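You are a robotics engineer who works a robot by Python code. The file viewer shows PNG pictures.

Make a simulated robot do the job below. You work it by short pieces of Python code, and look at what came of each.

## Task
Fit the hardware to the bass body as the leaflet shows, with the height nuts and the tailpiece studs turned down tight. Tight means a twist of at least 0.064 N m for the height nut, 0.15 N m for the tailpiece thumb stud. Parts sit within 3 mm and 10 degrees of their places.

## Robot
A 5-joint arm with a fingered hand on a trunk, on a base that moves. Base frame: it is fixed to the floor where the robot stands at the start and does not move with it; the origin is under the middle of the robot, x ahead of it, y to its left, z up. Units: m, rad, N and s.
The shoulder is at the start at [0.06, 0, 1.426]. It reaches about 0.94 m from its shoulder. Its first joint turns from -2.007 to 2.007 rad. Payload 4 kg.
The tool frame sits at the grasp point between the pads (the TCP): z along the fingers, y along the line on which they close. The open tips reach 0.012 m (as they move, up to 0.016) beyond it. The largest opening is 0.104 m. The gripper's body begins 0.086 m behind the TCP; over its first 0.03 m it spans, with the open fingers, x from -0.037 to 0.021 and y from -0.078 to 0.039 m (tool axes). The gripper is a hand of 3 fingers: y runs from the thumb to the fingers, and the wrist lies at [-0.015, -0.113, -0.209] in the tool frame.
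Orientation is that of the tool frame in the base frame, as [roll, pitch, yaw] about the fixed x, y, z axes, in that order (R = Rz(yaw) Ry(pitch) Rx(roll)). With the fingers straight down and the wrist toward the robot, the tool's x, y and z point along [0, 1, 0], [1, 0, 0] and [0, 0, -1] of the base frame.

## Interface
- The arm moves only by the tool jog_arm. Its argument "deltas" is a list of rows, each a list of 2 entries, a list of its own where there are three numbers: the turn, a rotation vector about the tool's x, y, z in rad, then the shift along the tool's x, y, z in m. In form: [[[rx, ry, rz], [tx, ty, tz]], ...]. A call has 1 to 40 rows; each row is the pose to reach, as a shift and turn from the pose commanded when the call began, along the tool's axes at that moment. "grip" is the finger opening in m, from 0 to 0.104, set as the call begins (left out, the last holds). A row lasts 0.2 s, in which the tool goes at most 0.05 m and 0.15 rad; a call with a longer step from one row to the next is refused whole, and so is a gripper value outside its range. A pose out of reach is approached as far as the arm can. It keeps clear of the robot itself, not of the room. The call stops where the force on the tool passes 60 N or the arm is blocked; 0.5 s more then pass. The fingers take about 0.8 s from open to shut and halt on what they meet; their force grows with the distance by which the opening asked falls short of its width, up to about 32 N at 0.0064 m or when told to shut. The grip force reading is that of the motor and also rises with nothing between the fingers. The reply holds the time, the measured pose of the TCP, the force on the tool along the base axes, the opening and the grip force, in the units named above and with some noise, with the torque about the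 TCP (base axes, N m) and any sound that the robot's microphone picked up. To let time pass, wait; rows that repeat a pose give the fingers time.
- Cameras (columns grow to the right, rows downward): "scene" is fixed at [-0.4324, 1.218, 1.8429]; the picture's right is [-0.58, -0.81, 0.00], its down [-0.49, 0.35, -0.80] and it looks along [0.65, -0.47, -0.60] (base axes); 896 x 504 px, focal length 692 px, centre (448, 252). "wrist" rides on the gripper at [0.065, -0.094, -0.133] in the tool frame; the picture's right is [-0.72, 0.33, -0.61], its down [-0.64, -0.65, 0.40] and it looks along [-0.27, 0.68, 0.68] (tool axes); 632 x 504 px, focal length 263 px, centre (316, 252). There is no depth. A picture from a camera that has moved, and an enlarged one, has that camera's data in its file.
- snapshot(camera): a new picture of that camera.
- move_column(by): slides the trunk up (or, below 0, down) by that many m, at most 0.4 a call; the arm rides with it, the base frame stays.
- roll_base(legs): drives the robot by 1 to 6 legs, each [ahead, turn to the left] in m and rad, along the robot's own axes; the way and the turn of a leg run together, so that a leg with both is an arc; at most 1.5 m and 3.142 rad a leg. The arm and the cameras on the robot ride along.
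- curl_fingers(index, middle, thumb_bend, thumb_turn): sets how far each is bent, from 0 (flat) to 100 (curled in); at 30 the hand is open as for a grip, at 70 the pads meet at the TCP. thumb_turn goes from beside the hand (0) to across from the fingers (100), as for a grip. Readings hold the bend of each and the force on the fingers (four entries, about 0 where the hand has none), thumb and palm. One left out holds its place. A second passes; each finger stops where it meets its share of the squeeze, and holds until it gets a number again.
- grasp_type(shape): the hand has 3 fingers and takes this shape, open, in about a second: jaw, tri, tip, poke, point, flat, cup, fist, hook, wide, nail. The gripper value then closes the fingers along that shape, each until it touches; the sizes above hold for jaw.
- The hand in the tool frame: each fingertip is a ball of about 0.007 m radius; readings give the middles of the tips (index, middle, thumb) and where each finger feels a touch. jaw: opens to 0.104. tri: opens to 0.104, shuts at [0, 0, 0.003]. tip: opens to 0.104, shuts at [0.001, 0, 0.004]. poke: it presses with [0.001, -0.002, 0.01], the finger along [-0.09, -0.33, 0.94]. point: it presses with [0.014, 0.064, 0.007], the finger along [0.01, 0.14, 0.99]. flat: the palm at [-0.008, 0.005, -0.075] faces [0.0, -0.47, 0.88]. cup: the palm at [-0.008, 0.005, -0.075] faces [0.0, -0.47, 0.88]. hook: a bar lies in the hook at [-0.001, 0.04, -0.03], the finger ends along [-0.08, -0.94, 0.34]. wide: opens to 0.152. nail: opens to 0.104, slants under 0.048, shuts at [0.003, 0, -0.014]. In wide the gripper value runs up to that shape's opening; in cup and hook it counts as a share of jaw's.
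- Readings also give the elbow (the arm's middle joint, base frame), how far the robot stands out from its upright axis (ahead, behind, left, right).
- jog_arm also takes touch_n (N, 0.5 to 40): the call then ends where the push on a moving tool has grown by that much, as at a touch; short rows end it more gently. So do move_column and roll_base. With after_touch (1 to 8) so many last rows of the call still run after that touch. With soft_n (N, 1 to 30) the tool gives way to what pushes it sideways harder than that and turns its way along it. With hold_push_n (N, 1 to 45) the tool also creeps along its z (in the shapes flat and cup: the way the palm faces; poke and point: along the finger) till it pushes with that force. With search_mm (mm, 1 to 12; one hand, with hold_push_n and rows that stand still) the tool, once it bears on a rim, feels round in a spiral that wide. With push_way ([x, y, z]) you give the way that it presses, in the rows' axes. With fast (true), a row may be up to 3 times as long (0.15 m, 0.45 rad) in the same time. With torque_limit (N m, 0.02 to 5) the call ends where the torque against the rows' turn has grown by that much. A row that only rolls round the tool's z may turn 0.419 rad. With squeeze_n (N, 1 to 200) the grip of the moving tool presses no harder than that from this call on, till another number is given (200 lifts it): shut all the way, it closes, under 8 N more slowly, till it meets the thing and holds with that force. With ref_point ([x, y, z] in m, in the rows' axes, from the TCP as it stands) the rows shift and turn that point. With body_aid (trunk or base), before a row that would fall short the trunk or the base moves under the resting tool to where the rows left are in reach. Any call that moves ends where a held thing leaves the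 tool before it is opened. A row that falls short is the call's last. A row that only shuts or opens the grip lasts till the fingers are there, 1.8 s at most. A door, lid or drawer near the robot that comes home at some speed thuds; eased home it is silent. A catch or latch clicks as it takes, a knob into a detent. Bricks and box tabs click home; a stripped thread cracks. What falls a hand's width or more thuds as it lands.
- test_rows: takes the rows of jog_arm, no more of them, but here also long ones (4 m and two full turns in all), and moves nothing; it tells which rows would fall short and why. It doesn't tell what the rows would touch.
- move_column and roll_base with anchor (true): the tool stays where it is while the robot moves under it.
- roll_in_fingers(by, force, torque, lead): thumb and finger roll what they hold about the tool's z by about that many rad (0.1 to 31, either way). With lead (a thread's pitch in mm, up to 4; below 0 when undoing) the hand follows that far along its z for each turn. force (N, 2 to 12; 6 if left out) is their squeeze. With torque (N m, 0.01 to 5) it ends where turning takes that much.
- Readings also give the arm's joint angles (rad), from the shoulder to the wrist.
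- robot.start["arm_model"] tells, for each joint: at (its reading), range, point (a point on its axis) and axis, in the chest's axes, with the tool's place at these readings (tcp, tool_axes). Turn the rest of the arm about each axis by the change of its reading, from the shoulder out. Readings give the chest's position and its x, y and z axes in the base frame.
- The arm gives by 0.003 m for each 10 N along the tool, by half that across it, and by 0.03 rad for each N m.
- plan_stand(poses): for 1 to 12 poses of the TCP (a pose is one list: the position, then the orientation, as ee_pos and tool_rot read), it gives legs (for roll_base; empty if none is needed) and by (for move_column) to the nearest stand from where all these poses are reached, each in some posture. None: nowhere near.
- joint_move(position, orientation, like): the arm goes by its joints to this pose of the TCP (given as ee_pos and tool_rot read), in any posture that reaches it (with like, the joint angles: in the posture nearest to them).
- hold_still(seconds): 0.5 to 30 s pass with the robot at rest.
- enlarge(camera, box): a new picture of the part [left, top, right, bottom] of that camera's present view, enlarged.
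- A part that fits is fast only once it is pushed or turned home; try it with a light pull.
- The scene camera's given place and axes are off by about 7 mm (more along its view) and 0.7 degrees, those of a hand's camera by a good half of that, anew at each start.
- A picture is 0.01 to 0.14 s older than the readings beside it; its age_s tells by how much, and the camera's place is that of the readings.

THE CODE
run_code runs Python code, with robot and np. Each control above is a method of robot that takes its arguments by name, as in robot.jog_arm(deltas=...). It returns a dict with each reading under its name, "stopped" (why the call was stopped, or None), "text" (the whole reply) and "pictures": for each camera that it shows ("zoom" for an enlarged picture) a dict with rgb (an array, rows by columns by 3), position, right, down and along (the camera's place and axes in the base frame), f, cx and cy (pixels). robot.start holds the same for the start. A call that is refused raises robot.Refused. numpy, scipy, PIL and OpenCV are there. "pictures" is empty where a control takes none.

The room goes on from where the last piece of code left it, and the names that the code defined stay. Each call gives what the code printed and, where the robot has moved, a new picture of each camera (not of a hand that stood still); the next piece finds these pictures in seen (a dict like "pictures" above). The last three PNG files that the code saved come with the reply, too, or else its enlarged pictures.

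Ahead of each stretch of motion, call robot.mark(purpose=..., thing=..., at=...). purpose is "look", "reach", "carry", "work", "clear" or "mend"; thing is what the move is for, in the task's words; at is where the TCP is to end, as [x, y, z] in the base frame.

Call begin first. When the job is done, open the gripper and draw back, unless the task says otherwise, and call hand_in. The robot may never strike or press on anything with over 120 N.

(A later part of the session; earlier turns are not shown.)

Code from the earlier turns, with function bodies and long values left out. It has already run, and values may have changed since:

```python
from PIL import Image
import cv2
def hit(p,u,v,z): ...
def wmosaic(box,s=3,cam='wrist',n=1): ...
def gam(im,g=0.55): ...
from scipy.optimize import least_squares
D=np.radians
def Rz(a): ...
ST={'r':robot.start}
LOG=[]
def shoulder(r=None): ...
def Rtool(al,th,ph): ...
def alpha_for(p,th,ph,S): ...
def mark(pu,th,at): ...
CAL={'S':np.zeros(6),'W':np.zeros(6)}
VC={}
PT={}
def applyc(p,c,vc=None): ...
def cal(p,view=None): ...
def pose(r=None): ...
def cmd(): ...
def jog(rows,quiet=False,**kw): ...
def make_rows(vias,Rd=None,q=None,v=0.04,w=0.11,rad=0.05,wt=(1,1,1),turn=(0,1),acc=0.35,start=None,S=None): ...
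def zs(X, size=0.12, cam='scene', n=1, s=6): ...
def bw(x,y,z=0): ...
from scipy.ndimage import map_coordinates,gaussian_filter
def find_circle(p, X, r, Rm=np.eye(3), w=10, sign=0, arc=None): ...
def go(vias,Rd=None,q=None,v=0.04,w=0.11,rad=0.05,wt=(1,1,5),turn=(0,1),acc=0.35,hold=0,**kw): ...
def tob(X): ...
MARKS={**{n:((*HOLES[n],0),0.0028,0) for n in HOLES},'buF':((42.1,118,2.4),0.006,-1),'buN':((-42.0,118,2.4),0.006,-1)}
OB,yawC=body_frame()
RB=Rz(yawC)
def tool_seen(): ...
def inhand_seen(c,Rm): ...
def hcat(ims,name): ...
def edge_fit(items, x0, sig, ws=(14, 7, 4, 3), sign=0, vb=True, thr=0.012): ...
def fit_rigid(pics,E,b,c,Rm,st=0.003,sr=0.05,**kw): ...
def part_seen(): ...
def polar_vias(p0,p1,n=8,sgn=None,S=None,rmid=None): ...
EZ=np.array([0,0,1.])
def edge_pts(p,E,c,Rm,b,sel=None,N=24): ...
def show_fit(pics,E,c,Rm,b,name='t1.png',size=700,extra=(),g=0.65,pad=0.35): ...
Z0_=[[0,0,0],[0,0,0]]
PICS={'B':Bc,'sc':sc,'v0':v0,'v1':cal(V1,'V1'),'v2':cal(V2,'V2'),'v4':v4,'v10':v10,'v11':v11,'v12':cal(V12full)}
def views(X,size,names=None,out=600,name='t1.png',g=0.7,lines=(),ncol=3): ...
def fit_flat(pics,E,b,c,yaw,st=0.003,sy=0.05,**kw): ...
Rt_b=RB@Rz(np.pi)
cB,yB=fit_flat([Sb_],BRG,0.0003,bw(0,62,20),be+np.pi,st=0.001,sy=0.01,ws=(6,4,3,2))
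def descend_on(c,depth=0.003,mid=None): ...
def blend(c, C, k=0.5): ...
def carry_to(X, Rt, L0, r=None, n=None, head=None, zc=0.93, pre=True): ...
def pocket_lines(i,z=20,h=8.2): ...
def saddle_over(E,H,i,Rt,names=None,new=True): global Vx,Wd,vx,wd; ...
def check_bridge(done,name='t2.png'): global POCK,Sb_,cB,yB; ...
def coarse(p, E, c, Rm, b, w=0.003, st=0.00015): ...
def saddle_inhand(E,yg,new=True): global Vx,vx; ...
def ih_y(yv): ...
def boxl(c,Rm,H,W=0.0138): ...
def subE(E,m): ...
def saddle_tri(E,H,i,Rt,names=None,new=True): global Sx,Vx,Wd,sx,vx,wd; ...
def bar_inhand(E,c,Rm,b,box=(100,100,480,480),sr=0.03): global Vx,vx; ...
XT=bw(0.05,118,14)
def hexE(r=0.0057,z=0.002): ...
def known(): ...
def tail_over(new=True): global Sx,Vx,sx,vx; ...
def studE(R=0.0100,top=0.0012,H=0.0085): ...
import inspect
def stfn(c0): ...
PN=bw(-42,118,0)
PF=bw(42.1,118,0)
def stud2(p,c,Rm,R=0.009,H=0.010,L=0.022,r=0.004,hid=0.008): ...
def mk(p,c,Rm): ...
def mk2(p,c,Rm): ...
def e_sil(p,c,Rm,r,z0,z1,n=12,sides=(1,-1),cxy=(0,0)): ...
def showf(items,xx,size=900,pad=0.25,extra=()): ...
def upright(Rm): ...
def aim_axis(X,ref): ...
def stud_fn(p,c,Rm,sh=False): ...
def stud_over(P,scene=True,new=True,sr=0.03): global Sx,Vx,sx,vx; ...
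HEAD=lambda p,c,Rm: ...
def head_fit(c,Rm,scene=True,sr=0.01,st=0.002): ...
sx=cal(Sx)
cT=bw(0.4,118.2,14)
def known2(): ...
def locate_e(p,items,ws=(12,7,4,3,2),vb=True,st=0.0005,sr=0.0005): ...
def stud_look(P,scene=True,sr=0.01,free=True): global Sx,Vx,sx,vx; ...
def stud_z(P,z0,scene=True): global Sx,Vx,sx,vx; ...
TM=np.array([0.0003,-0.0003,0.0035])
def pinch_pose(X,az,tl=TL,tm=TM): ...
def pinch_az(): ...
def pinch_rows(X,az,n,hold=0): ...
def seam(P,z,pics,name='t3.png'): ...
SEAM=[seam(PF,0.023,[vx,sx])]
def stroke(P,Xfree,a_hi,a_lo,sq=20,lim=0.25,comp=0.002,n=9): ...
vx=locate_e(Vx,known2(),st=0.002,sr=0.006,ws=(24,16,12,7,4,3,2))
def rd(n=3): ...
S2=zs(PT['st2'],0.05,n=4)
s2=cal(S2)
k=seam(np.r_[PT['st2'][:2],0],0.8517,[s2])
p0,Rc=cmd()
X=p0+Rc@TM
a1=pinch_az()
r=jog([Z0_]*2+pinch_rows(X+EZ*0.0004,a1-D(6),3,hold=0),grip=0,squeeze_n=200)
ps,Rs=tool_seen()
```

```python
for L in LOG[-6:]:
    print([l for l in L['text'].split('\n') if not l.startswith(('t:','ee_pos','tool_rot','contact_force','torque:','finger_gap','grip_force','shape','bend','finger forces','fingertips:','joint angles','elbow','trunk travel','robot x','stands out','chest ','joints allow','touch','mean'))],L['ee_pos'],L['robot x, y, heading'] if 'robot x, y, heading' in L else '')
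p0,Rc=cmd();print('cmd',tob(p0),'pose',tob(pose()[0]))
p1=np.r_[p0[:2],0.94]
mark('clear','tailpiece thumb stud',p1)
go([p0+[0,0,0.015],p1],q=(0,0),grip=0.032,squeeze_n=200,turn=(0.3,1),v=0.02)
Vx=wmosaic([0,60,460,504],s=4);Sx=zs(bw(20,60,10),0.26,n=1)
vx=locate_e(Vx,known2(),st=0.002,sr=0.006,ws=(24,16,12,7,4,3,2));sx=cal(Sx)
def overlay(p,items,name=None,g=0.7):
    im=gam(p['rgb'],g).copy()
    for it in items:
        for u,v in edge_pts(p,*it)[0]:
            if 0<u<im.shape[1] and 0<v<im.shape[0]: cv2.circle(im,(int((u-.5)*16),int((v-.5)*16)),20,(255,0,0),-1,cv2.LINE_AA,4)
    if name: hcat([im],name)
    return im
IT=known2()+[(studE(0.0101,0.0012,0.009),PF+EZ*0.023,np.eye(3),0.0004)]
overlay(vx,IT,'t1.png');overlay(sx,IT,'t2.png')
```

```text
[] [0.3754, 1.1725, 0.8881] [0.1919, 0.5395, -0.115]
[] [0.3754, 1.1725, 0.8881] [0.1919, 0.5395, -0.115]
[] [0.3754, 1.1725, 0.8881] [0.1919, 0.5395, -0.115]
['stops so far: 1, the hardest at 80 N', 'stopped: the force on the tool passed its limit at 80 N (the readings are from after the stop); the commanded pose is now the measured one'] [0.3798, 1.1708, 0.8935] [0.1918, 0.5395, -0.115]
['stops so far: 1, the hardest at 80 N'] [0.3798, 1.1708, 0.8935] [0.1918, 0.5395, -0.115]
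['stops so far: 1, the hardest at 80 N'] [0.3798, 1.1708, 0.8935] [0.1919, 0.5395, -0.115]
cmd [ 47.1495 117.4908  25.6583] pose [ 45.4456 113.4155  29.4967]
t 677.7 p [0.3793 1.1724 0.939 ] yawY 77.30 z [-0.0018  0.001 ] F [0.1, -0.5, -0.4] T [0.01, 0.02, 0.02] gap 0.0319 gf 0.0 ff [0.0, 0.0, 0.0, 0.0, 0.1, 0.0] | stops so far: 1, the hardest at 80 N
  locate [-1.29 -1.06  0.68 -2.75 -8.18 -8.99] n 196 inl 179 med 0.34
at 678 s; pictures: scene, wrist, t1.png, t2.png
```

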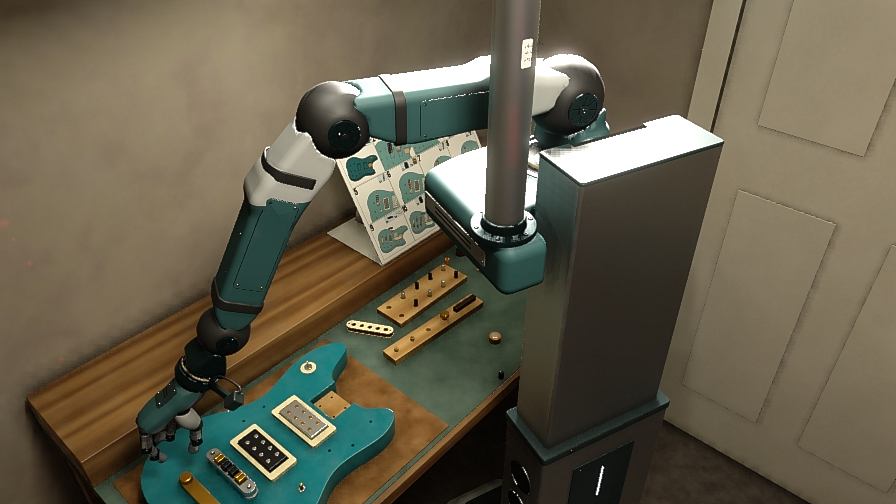

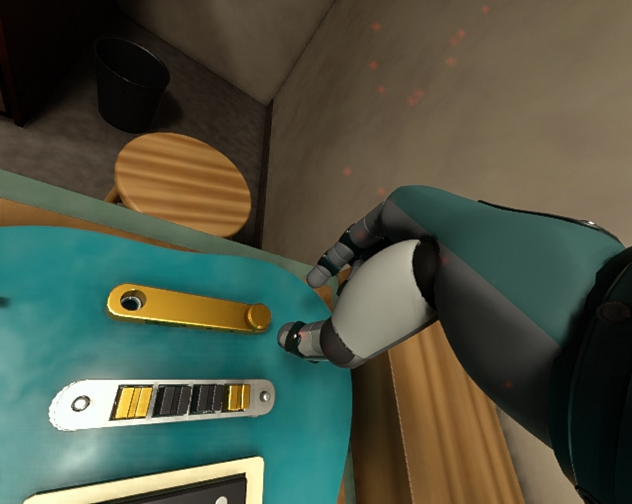

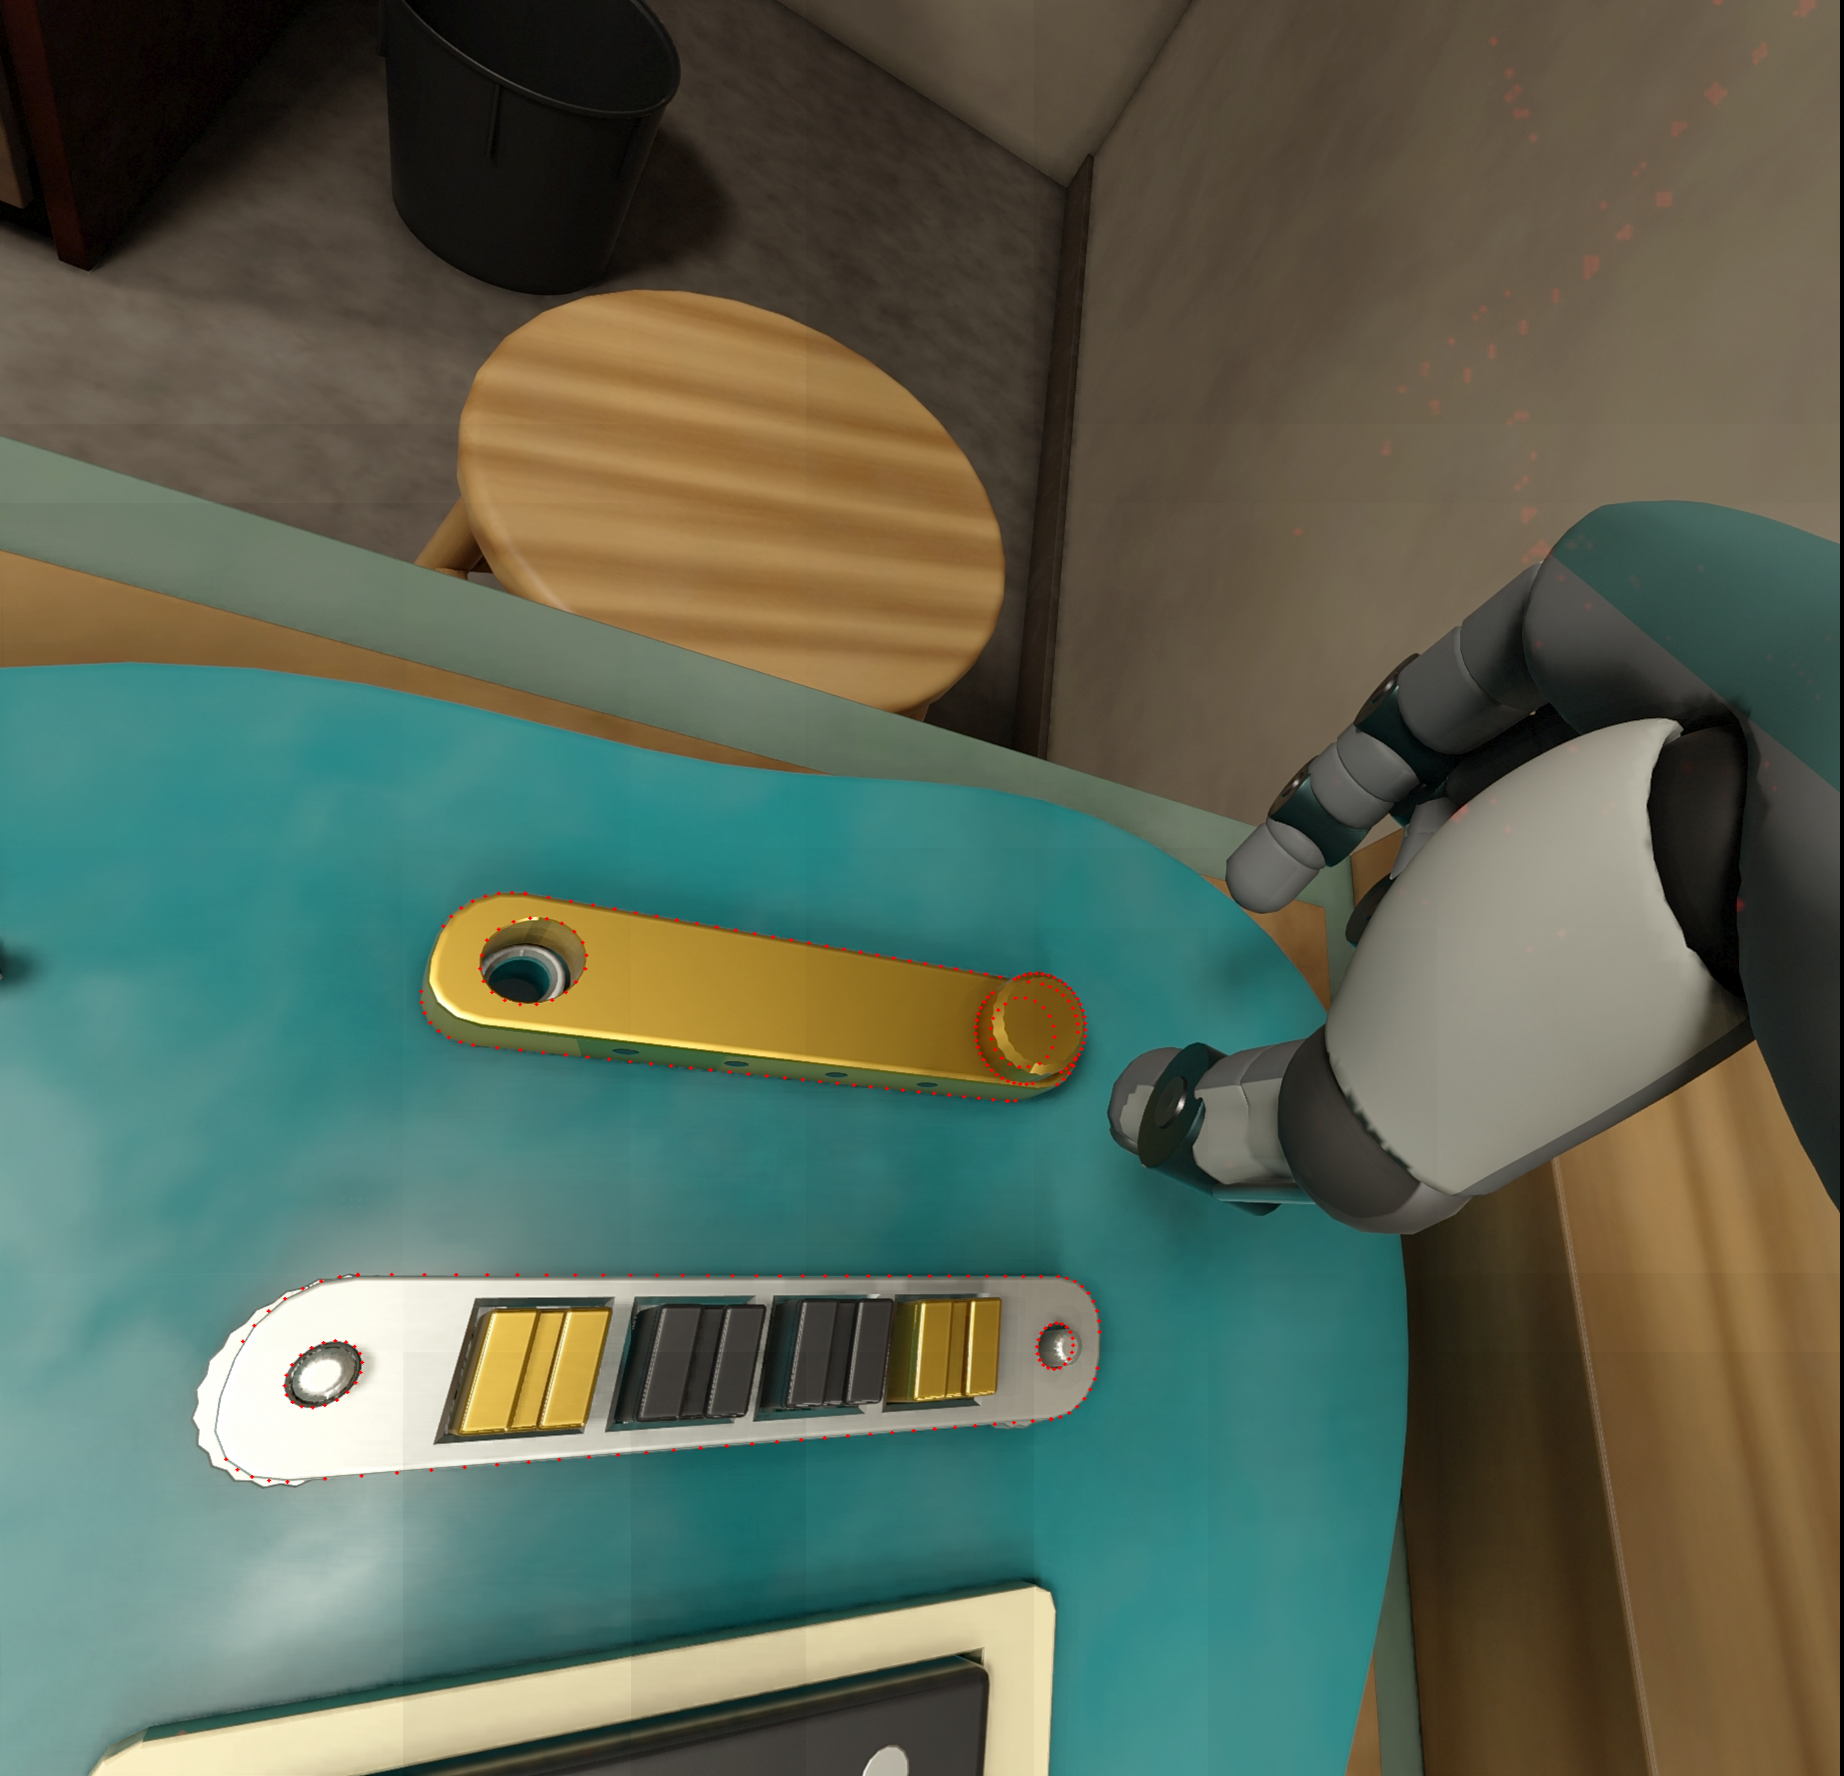

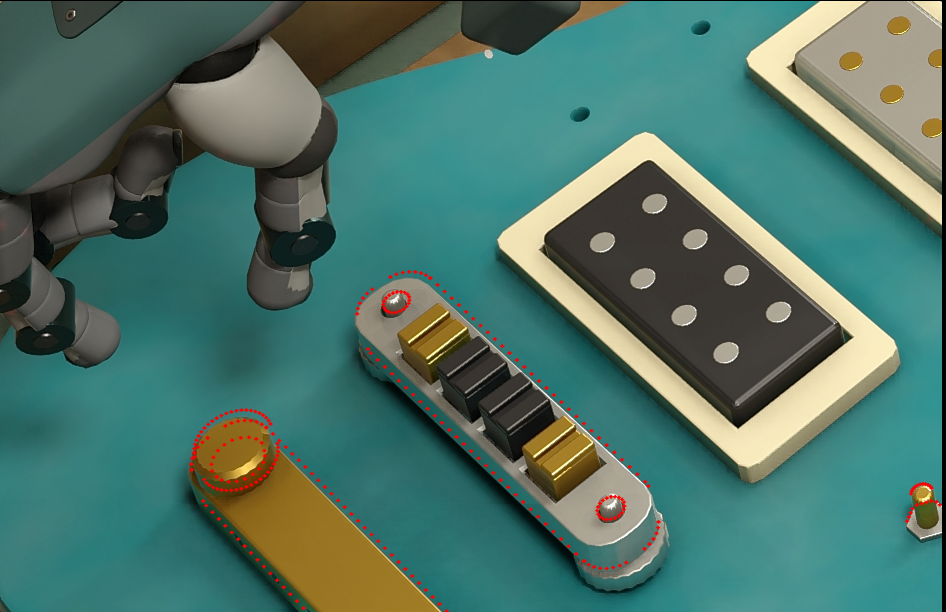

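```python
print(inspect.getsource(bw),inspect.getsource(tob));print(OB,RB)
Sx=wmosaic([120,330,420,504],s=6,cam='scene',n=1);sx=cal(Sx)
O=[]
for n in MARKS:
    if n.startswith(('dB','dN','pg','th')):
        X=bw(*MARKS[n][0]);o=find_circle(sx,X,MARKS[n][1],w=14,sign=MARKS[n][2])
        if o is not None and o[2]>0.18:
            Y=hit(sx,*o[0],X[2]);O.append((n,X,Y));print(n,np.round(RB.T@(Y-X)*1000,2),round(o[2],2))
def res(x): return np.concatenate([(OB+np.r_[x[:2],0]+Rz(x[2])@(X-OB)-Y)[:2] for n,X,Y in O])/0.0003
s=least_squares(res,np.zeros(3),x_scale=0.001,loss='cauchy');print(np.round(s.x*1000,2),np.round(np.abs(s.fun).max()*0.3,2),np.median(np.abs(s.fun))*0.3)
dB_=s.x.copy()
```

```text
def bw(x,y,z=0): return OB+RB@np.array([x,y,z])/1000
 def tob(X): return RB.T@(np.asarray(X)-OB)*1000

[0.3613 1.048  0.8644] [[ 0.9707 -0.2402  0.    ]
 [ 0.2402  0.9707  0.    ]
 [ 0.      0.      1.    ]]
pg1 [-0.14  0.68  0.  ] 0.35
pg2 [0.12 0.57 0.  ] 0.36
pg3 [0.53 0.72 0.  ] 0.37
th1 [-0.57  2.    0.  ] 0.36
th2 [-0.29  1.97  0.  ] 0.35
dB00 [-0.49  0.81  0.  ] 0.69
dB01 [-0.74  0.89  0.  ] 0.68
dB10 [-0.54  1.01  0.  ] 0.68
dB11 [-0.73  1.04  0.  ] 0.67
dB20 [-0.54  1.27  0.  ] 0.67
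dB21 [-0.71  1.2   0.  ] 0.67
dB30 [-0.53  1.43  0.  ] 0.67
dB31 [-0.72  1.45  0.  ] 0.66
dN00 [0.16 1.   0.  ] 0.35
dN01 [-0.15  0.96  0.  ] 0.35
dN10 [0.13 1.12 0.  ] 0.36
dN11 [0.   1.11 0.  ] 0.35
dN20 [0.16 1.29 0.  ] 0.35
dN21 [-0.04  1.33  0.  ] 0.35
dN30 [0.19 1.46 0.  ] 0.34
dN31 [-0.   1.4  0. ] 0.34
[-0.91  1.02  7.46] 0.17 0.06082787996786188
at 678 s; pictures: 2994_zoom.png, 2995_zoom.png, 2996_zoom.png
```

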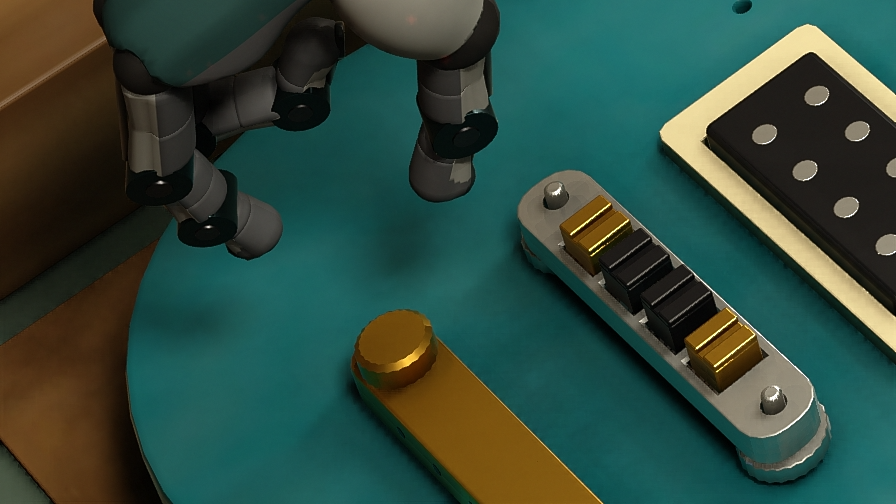

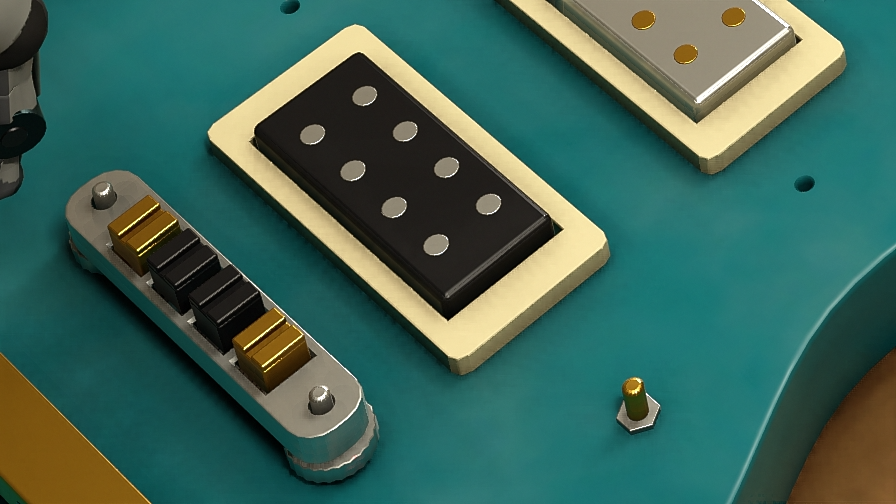

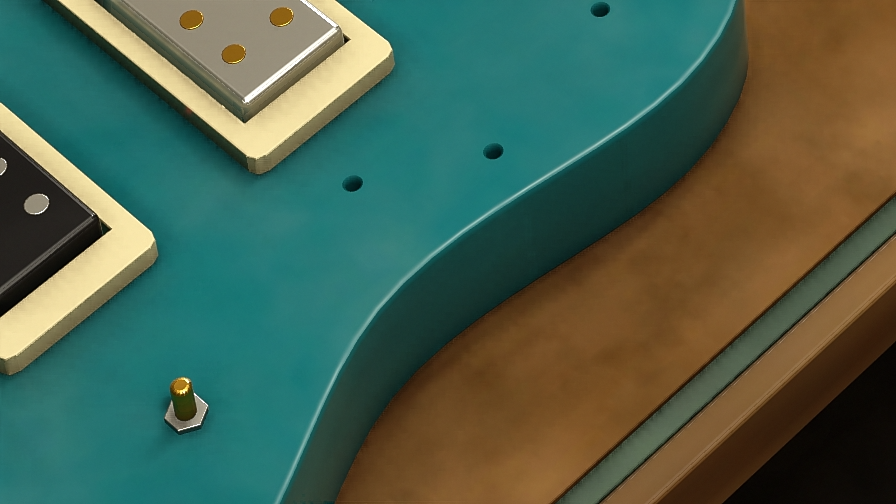

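```python
def move_body(x):
    global OB,RB,cB,yB,cT,Rt_b,XT,PF,PN
    f=lambda X,O=OB.copy(): O+np.r_[x[:2],0]+Rz(x[2])@(X-O)
    cB,cT,XT,PF,PN=[f(X) for X in(cB,cT,XT,PF,PN)];yB+=x[2];Rt_b=Rz(x[2])@Rt_b;OB=f(OB);RB=Rz(x[2])@RB
move_body(dB_)
def phase(strip,a0=160,a1=215):
    g=strip.astype(float)[...,:2].mean(-1);g=gaussian_filter(g,(2,2));d=-np.gradient(g,axis=0)
    xs=np.arange(a0*4,a1*4);w=np.maximum(d[60:,xs],0)**3;r=(w*np.arange(w.shape[0])[:,None]).sum(0)/w.sum(0)
    th=np.radians(xs/4);A=np.stack([np.ones_like(th),th,th**2,np.cos(20*th),np.sin(20*th)],1);k=np.linalg.lstsq(A,r,rcond=None)[0]
    return round(np.degrees(np.arctan2(k[4],k[3]))/20,2),round(np.hypot(k[3],k[4]),1),round(r.mean(),1)
print([phase(s[123:]) for s in SEAM])
Sx=zs(PF+EZ*0.015,0.10,n=4);sx=cal(Sx);k=seam(PF,0.023,[sx]);print('now',phase(k))
Image.fromarray(np.vstack([SEAM[0][123:],SEAM[-2][123:],k])).save('t1.png')
```

```text
[(np.float64(5.84), np.float64(1.1), np.float64(30.0)), (np.float64(0.86), np.float64(1.4), np.float64(30.5)), (np.float64(1.81), np.float64(1.4), np.float64(32.9)), (np.float64(1.66), np.float64(1.5), np.float64(32.0)), (np.float64(1.7), np.float64(1.2), np.float64(32.9)), (np.float64(-4.65), np.float64(1.0), np.float64(32.8)), (np.float64(8.66), np.float64(7.6), np.float64(29.9))]
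now (np.float64(4.05), np.float64(1.2), np.float64(36.2))
at 678 s; pictures: t1.png
```

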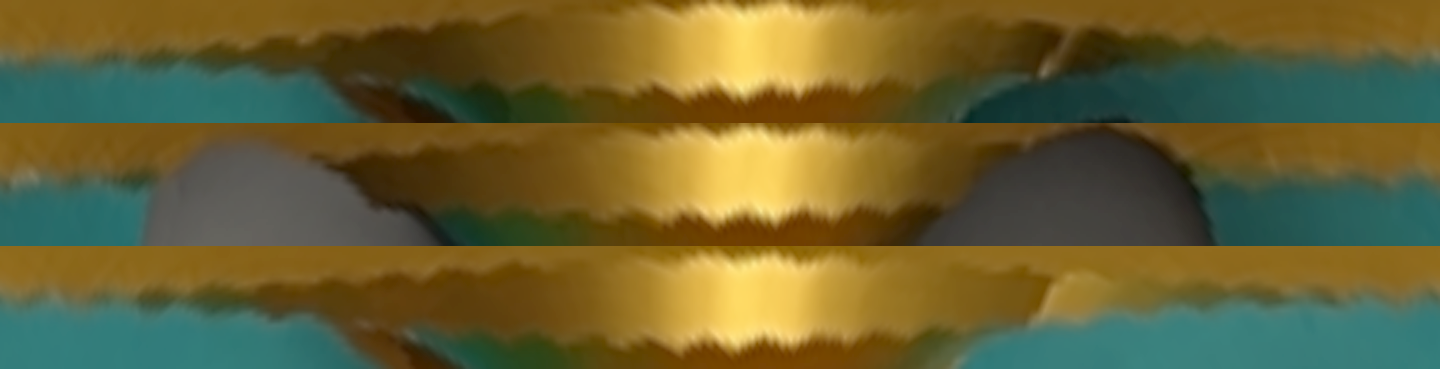

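```python
Vx=wmosaic([200,270,320,370],s=6,n=3);Vb=wmosaic([0,200,460,504],s=4)
vb=locate_e(Vb,known2()+[(studE(0.0101,0.0012,0.009),PF+EZ*0.023,np.eye(3),0.0004)],st=0.002,sr=0.006,ws=(16,12,7,4,3,2));vx=applyc(Vx,CAL['W'],VC['now'])
SEAM.append(seam(PF,0.023,[vx,sx]))
def prof(strip,a0,a1):
    g=strip.astype(float)[...,:2].mean(-1);g=gaussian_filter(g,(2,2.5));d=-np.gradient(g,axis=0)
    xs=np.arange(a0*4,a1*4);i=d[70:,xs].argmax(0)+70;r=[]
    for x_,j in zip(xs,i):
        w=np.maximum(d[max(j-8,0):j+9,x_],0)**2;r.append((w*np.arange(max(j-8,0),min(j+9,123))).sum()/w.sum())
    r=np.array(r);th=np.radians(xs/4);return th,r-np.polyval(np.polyfit(th,r,2),th)
for nm,sl,a0,a1 in(('wrist',slice(0,123),172,226),('scene',slice(123,246),155,218)):
    for N in(20,22,24):
        o=[]
        for s in SEAM:
            th,r=prof(s[sl],a0,a1);k=np.linalg.lstsq(np.stack([np.cos(N*th),np.sin(N*th)],1),r,rcond=None)[0]
            o.append('%5.1f(%.1f)'%(np.degrees(np.arctan2(k[1],k[0]))/N,np.hypot(*k)))
        print(nm,N,' '.join(o))
Image.fromarray(np.hstack([np.vstack([cv2.resize(s[:123,600:1000],None,fx=2,fy=1) for s in SEAM]),np.vstack([cv2.resize(s[123:,550:950],None,fx=2,fy=1) for s in SEAM])])).save('t1.png')
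check_bridge({1:15,2:17,3:17,4:15})
```

```text
locate [-2.32 -0.5   0.71 -2.8  -7.05 -1.84] n 233 inl 207 med 0.36
code219:8: RuntimeWarning: invalid value encountered in scalar divide
  w=np.maximum(d[max(j-8,0):j+9,x_],0)**2;r.append((w*np.arange(max(j-8,0),min(j+9,123))).sum()/w.sum())
wrist 20   4.0(1.4)   0.5(1.2)   0.9(0.9)   nan(nan)   0.9(1.2)  -3.4(1.2)   nan(nan)   1.1(1.2)
wrist 22   5.4(3.1)   2.6(2.5)   2.9(2.2)   nan(nan)   2.7(2.5)  -1.4(3.0)   nan(nan)   2.7(2.5)
wrist 24   6.4(3.9)   4.1(3.8)   4.2(3.6)   nan(nan)   4.1(3.7)   0.3(3.9)   nan(nan)   4.0(3.8)
scene 20   7.5(0.7)   0.2(0.7)   2.0(0.8)   1.3(0.8)   1.7(0.7)  -5.8(0.8)   8.6(6.8)   5.8(0.8)
scene 22   5.8(2.5)   2.1(2.0)   2.0(2.6)   2.2(2.3)   1.7(2.6)  -2.2(2.1)  -6.0(6.0)   4.0(2.3)
scene 24   5.4(3.7)   2.8(3.6)   2.4(4.2)   2.7(3.6)   2.1(4.2)  -0.9(3.2)  -3.8(6.2)   3.5(3.9)
edge fit n 180 inl 166 med 0.28 sd [0.06 0.03 1.  ]
bridge [-0.1201 62.3501 20.    ] 0.19406051815333458
at 678 s; pictures: t1.png, t2.png
```

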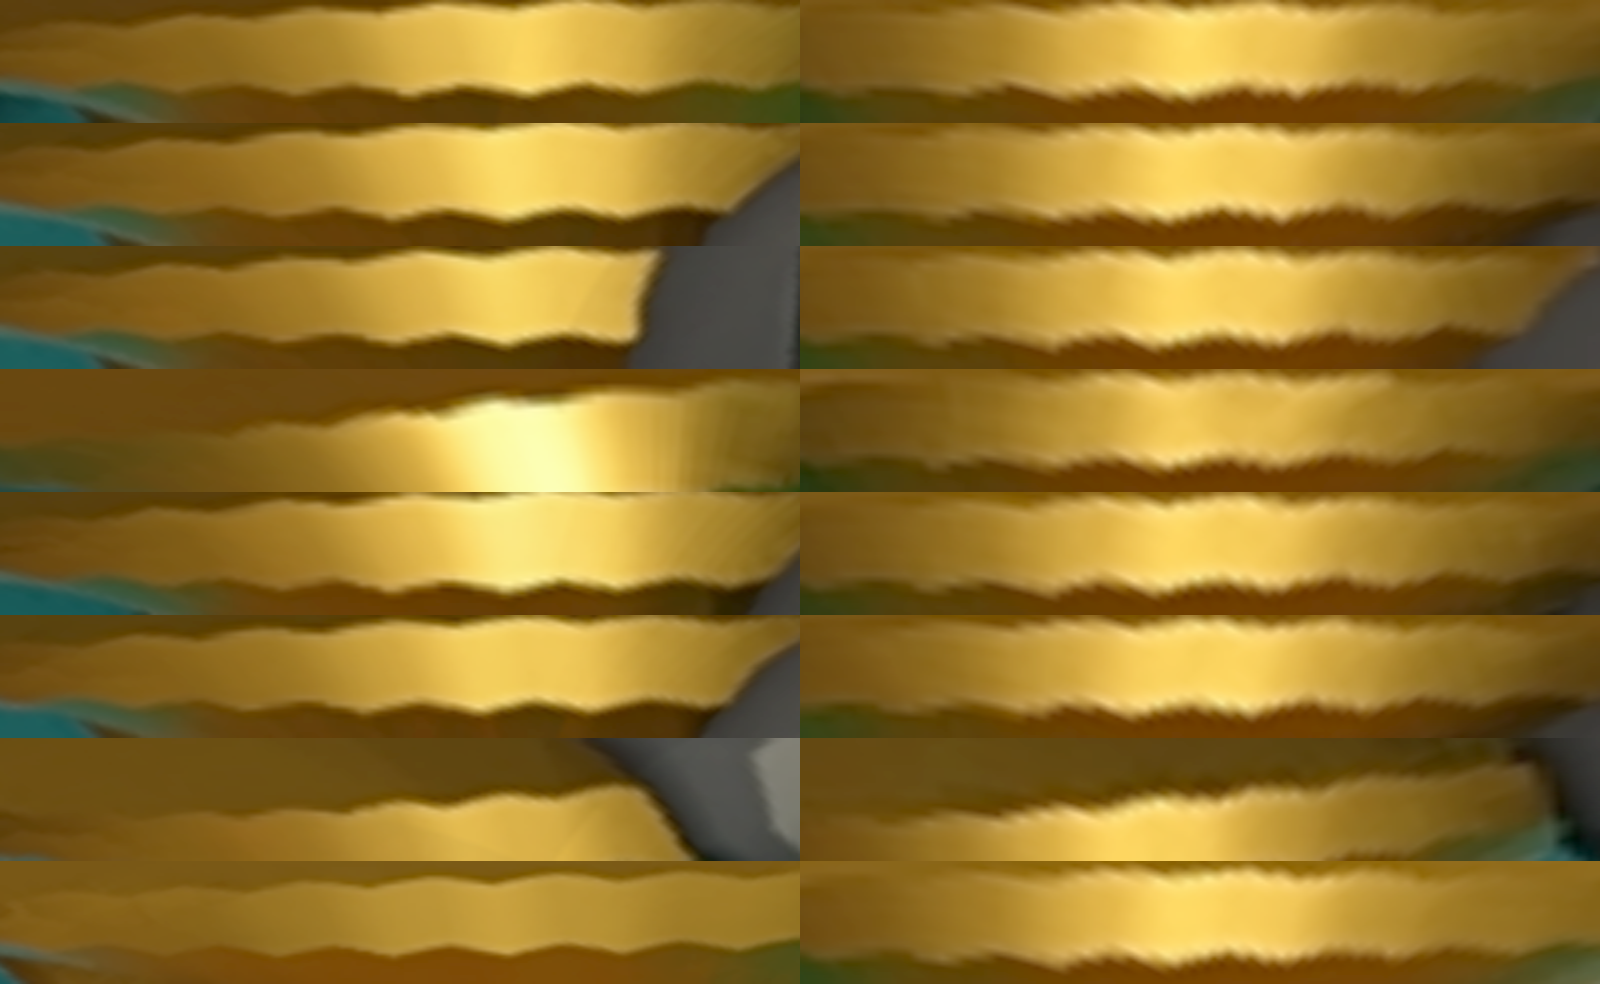

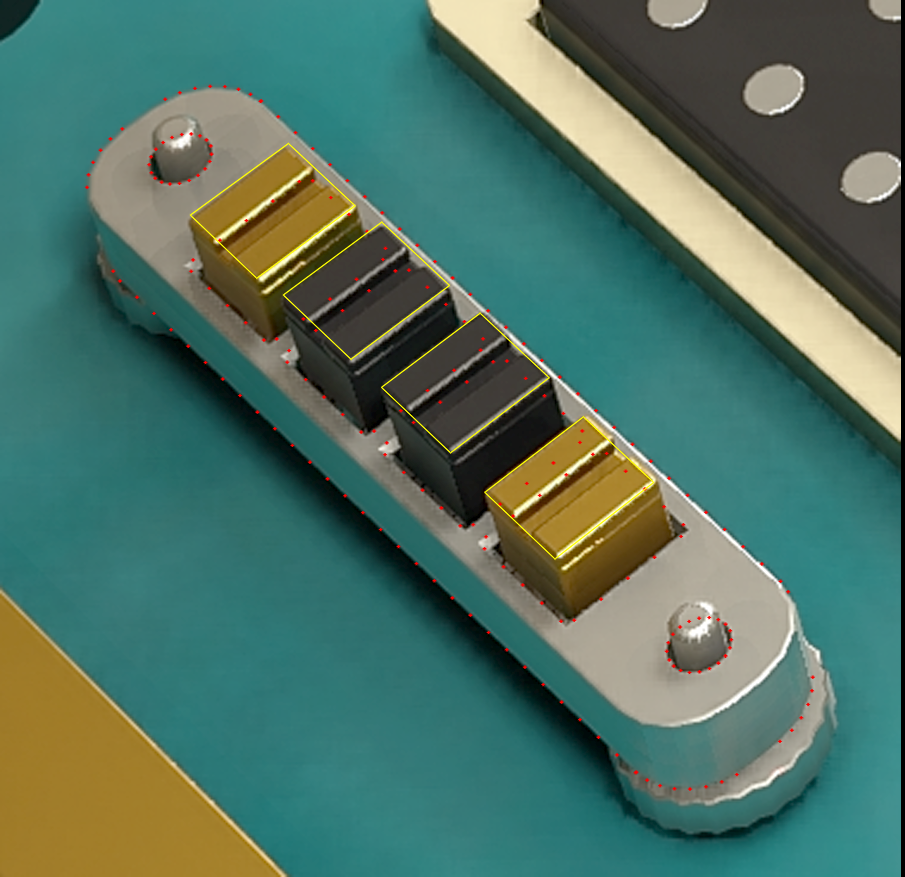

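```python
G=np.r_[PT['st2'][:2],0.8517]
q=(D(-3.8),0.0);S=shoulder()
p=G+EZ*0.024
for i in range(3):
    Rf=Rtool(alpha_for(p,q[0],q[1],S),*q);p=G+EZ*0.024-Rf@TM
p0,Rc=cmd()
mark('reach','tailpiece thumb stud',G)
V=polar_vias(p0,np.r_[p[:2],0.925],6)+[p]
rows=make_rows(V,q=q,rad=0.03,turn=(0,0.8));t=robot.test_rows(deltas=rows)['text'];print(len(rows),t)
print(robot.test_rows(deltas=make_rows(V[:-1]+[p-EZ*0.03],q=q,rad=0.03,turn=(0,0.8)))['text'])
if t.startswith('every'):
    jog(rows)
    VC['now']=np.zeros(6)
    Vx=wmosaic([200,240,380,400],s=6);vx=cal(Vx);Sx=zs(G,0.08,n=2);sx=cal(Sx)
    E=studE(0.0101,0.0012,0.009)
    c=coarse(vx,E,G,np.eye(3),0.0004,w=0.005);c=blend(c,G,1)
    cs,_=fit_flat([vx],E,0.0004,c,0,st=0.002,sy=1e-4,ws=(10,6,4,3));c2,_=fit_flat([sx],E,0.0004,G,0,st=0.002,sy=1e-4,ws=(10,6,4,3))
    print(cs,c2,G);show_fit([vx,sx],E,cs,np.eye(3),0.0004)
```

```text
20 every row is in reach
fingertips at the last pose, as now bent (base frame): [[0.516, 0.587, 0.877], [0.487, 0.574, 0.926], [0.469, 0.581, 0.875]]
every row is in reach
fingertips at the last pose, as now bent (base frame): [[0.516, 0.587, 0.847], [0.487, 0.574, 0.896], [0.469, 0.581, 0.845]]
t 682.2 p [0.4947 0.5842 0.8793] yawY 8.22 z [0.0702 0.0071] F [0.2, -0.5, -0.9] T [0.02, 0.02, -0.05] gap 0.0319 gf 0.0 ff [0.1, 0.1, 0.0, 0.0, 0.0, 0.1] | stops so far: 1, the hardest at 80 N
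edge fit n 36 inl 21 med 0.84 sd [0.1  0.07 0.1 ]
edge fit n 47 inl 43 med 0.3 sd [0.13 0.12 0.1 ]
[0.4943 0.583  0.8517] [0.4933 0.5834 0.8517] [0.4929 0.5844 0.8517]
at 682 s; pictures: scene, wrist, t1.png
```

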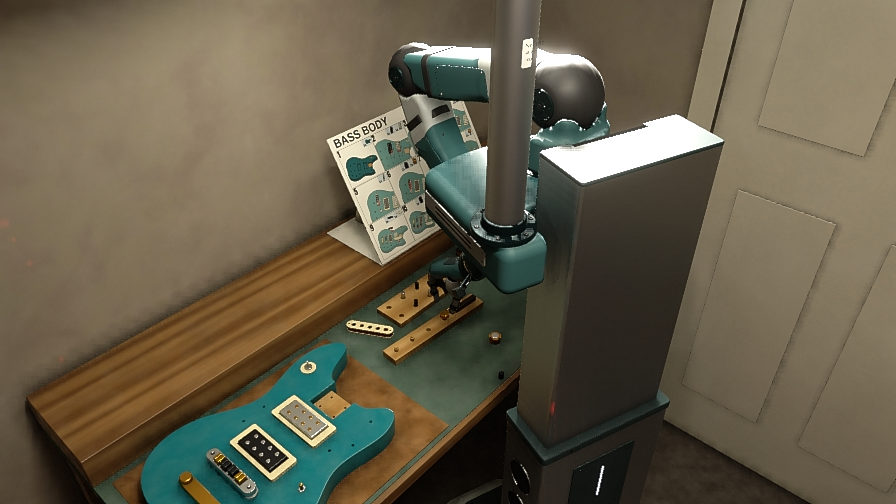

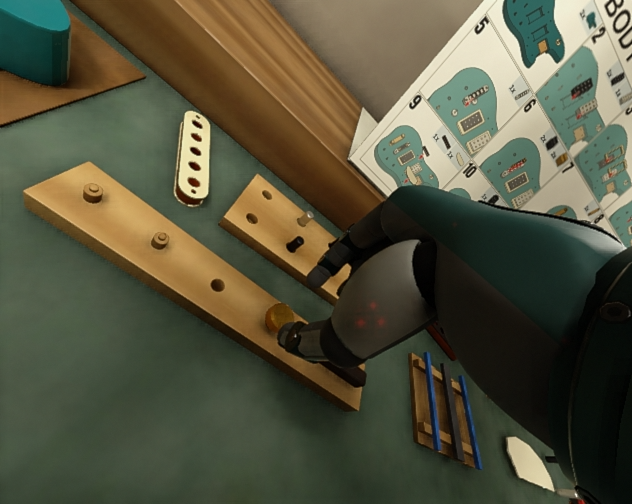

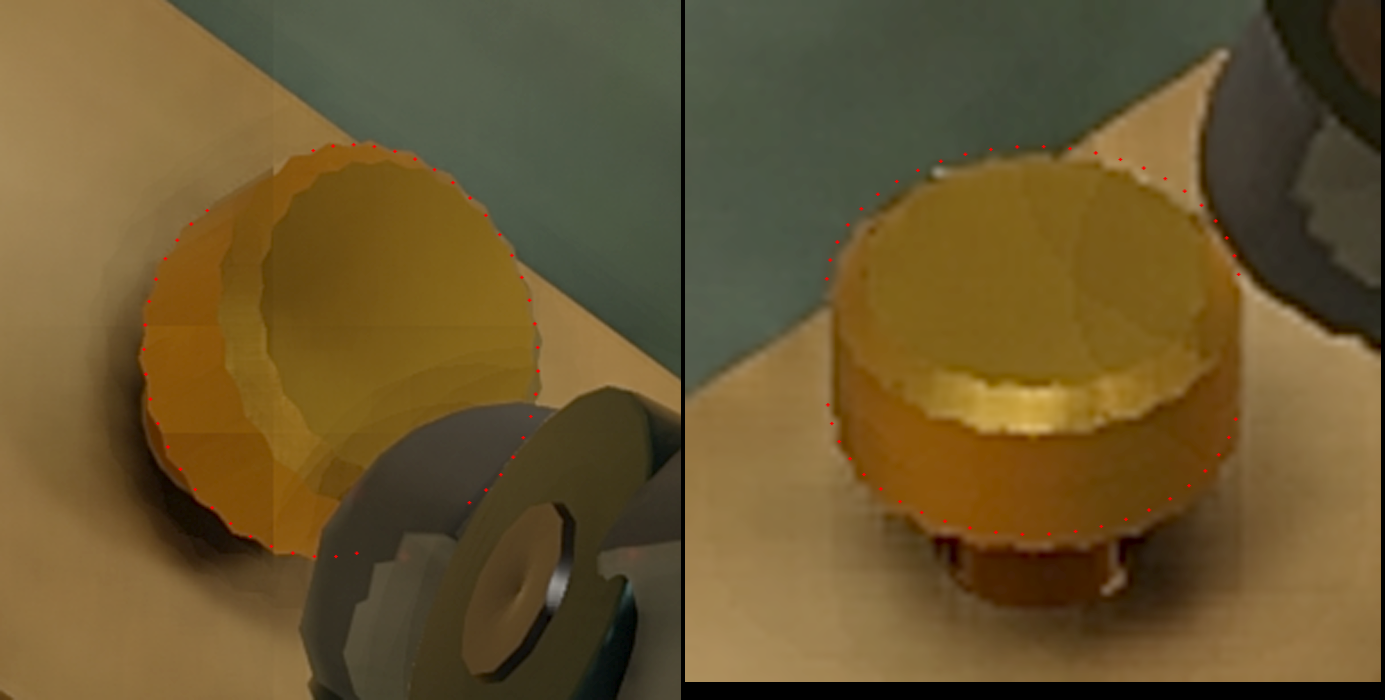

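```python
descend_on(cs,depth=0.0042,mid=TM)
Vx=wmosaic([240,240,380,380],s=6);vx=cal(Vx)
c=coarse(vx,E,cs,np.eye(3),0.0004,w=0.004)
c1,Rm1=fit_rigid([vx],HEAD(vx,c,np.eye(3)),0.0004,c,np.eye(3),st=0.002,sr=0.002,ws=(10,6,4,3));pp,RR=pose()
print('free depth',np.round(RR.T@(c1-pp)*1000,2),c1);c1=blend(c1,G,1);print('at height',np.round(RR.T@(c1-EZ*0.004-pp)*1000,2))
show_fit([vx],E,c1,np.eye(3),0.0004,pad=0.7)
```

```text
descend [  0.43  -0.68 -29.84]
t 683.7 p [0.4939 0.5837 0.8488] yawY 8.22 z [0.0702 0.0071] F [-0.5, 0.7, -0.1] T [0.02, 0.02, -0.04] gap 0.0319 gf 0.1 ff [0.0, 0.0, 0.1, 0.1, 0.1, 0.1] | stops so far: 1, the hardest at 80 N
edge fit n 55 inl 43 med 0.66 sd [0.33 0.16 0.4  2.08 2.02 2.  ]
free depth [ 0.22 -0.16 -3.17] [0.4925 0.583  0.8533]
at height [-0.6   0.81  2.54]
at 684 s; pictures: scene, wrist, t1.png
```

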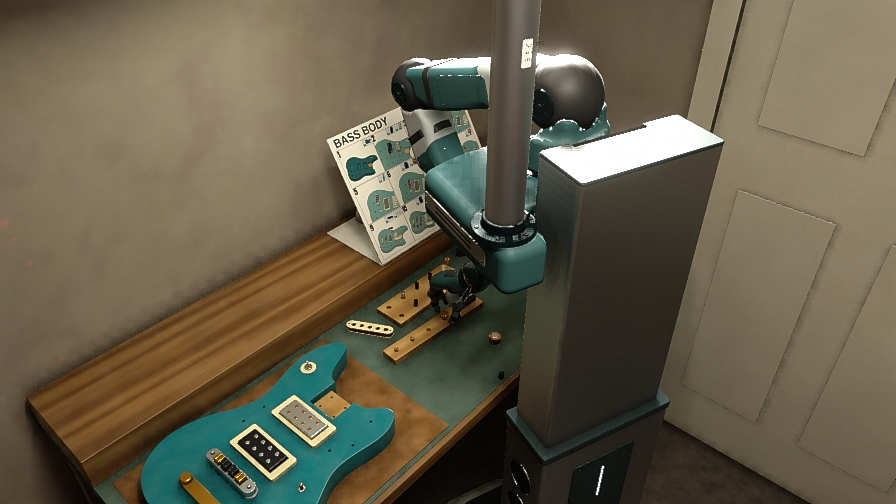

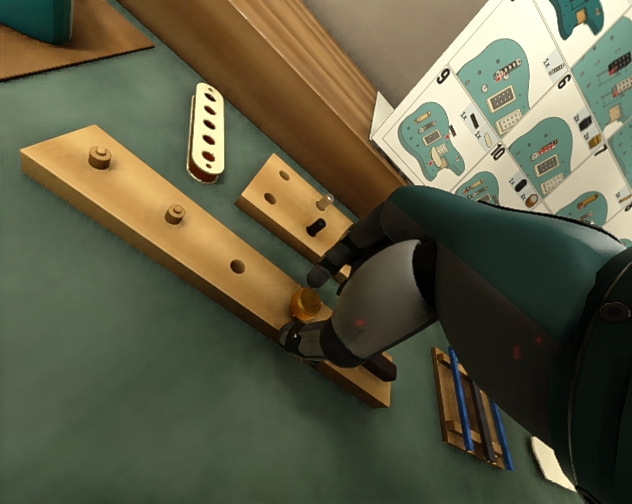

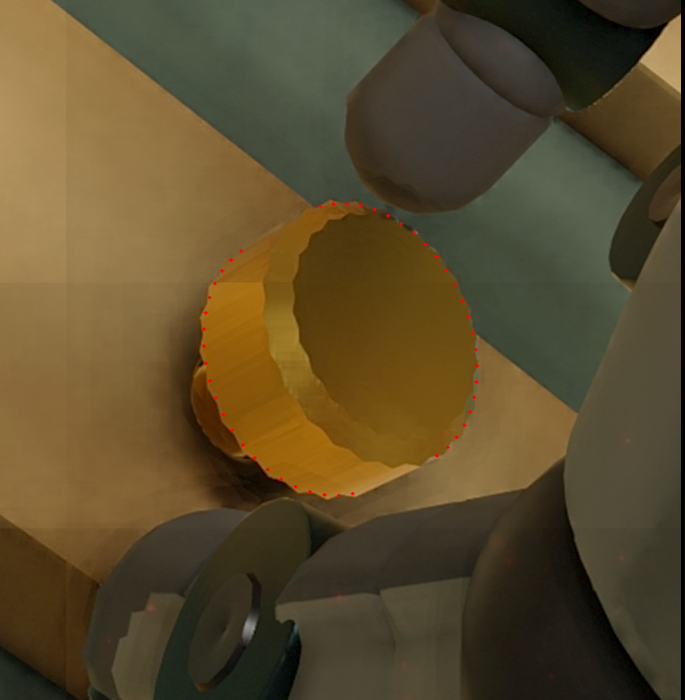

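```python
r=jog([Z0_]*4,grip=0,squeeze_n=8)
pp,RR=pose();ST['ih']=(np.array([0.0002,-0.0003,-0.0023]),RR.T@np.eye(3))
mark('carry','tailpiece thumb stud',PN+EZ*0.03)
p0,Rc=cmd()
go([p0+[0,0,0.045]],v=0.012)
c,Rm=part_seen()
Vx=wmosaic([240,240,380,380],s=6);vx=cal(Vx)
Sx=zs(c-EZ*0.012,0.09,n=2);sx=cal(Sx)
it=((vx,stud_fn(vx,c,Rm)),(sx,stud_fn(sx,c,Rm,True)))
xx=edge_fit(it,np.zeros(7),np.array([0.002,0.002,0.002,0.1,0.1,0.001,0.001]),ws=(24,16,12,8,5,3,2));print(np.round(xx*1000,2))
showf(it,xx)
_,cc,R_,_=it[0][1](xx);inhand_seen(cc,R_);print('axis',R_[:,2], 'in tool',pose()[1].T@R_[:,2])
```

```text
t 685.8 p [0.4936 0.5834 0.8492] yawY 8.16 z [0.0683 0.0068] F [-1.1, -0.5, 0.3] T [0.01, 0.03, 0.0] gap 0.0159 gf 7.9 ff [6.6, 0.0, 0.0, 0.0, 7.5, 0.0] | mean force: [-0.31, -0.24, 0.27] / touch: [[0.0009, 0.0062, 0.0034], -, [0.0016, -0.016, 0.0054]] / stops so far: 1, the hardest at 80 N
t 687.3 p [0.4939 0.5842 0.8935] yawY 8.22 z [0.0693 0.007 ] F [0.5, 1.0, -1.5] T [-0.03, 0.0, 0.02] gap 0.0160 gf 7.9 ff [7.4, 0.1, 0.1, 0.1, 7.3, 0.1] | touch: [[0.0013, 0.0067, 0.0042], -, [0.0014, -0.0131, 0.0016]] / stops so far: 1, the hardest at 80 N
edge fit n 120 inl 115 med 0.25 sd [0.26 0.11 0.29 2.76 3.52 0.09 0.1 ]
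[  -2.38    0.35    1.31   -2.81 -106.36    0.08    0.15]
in hand (seen) mm [ 0.87 -2.51 -3.76] [-2.18 -0.64  8.13] lag mm [ 0.3  -0.39  0.28]
axis [-0.1068  0.0036  0.9943] in tool [ 0.0138 -0.0372 -0.9992]
at 687 s; pictures: scene, wrist, t1.png
```

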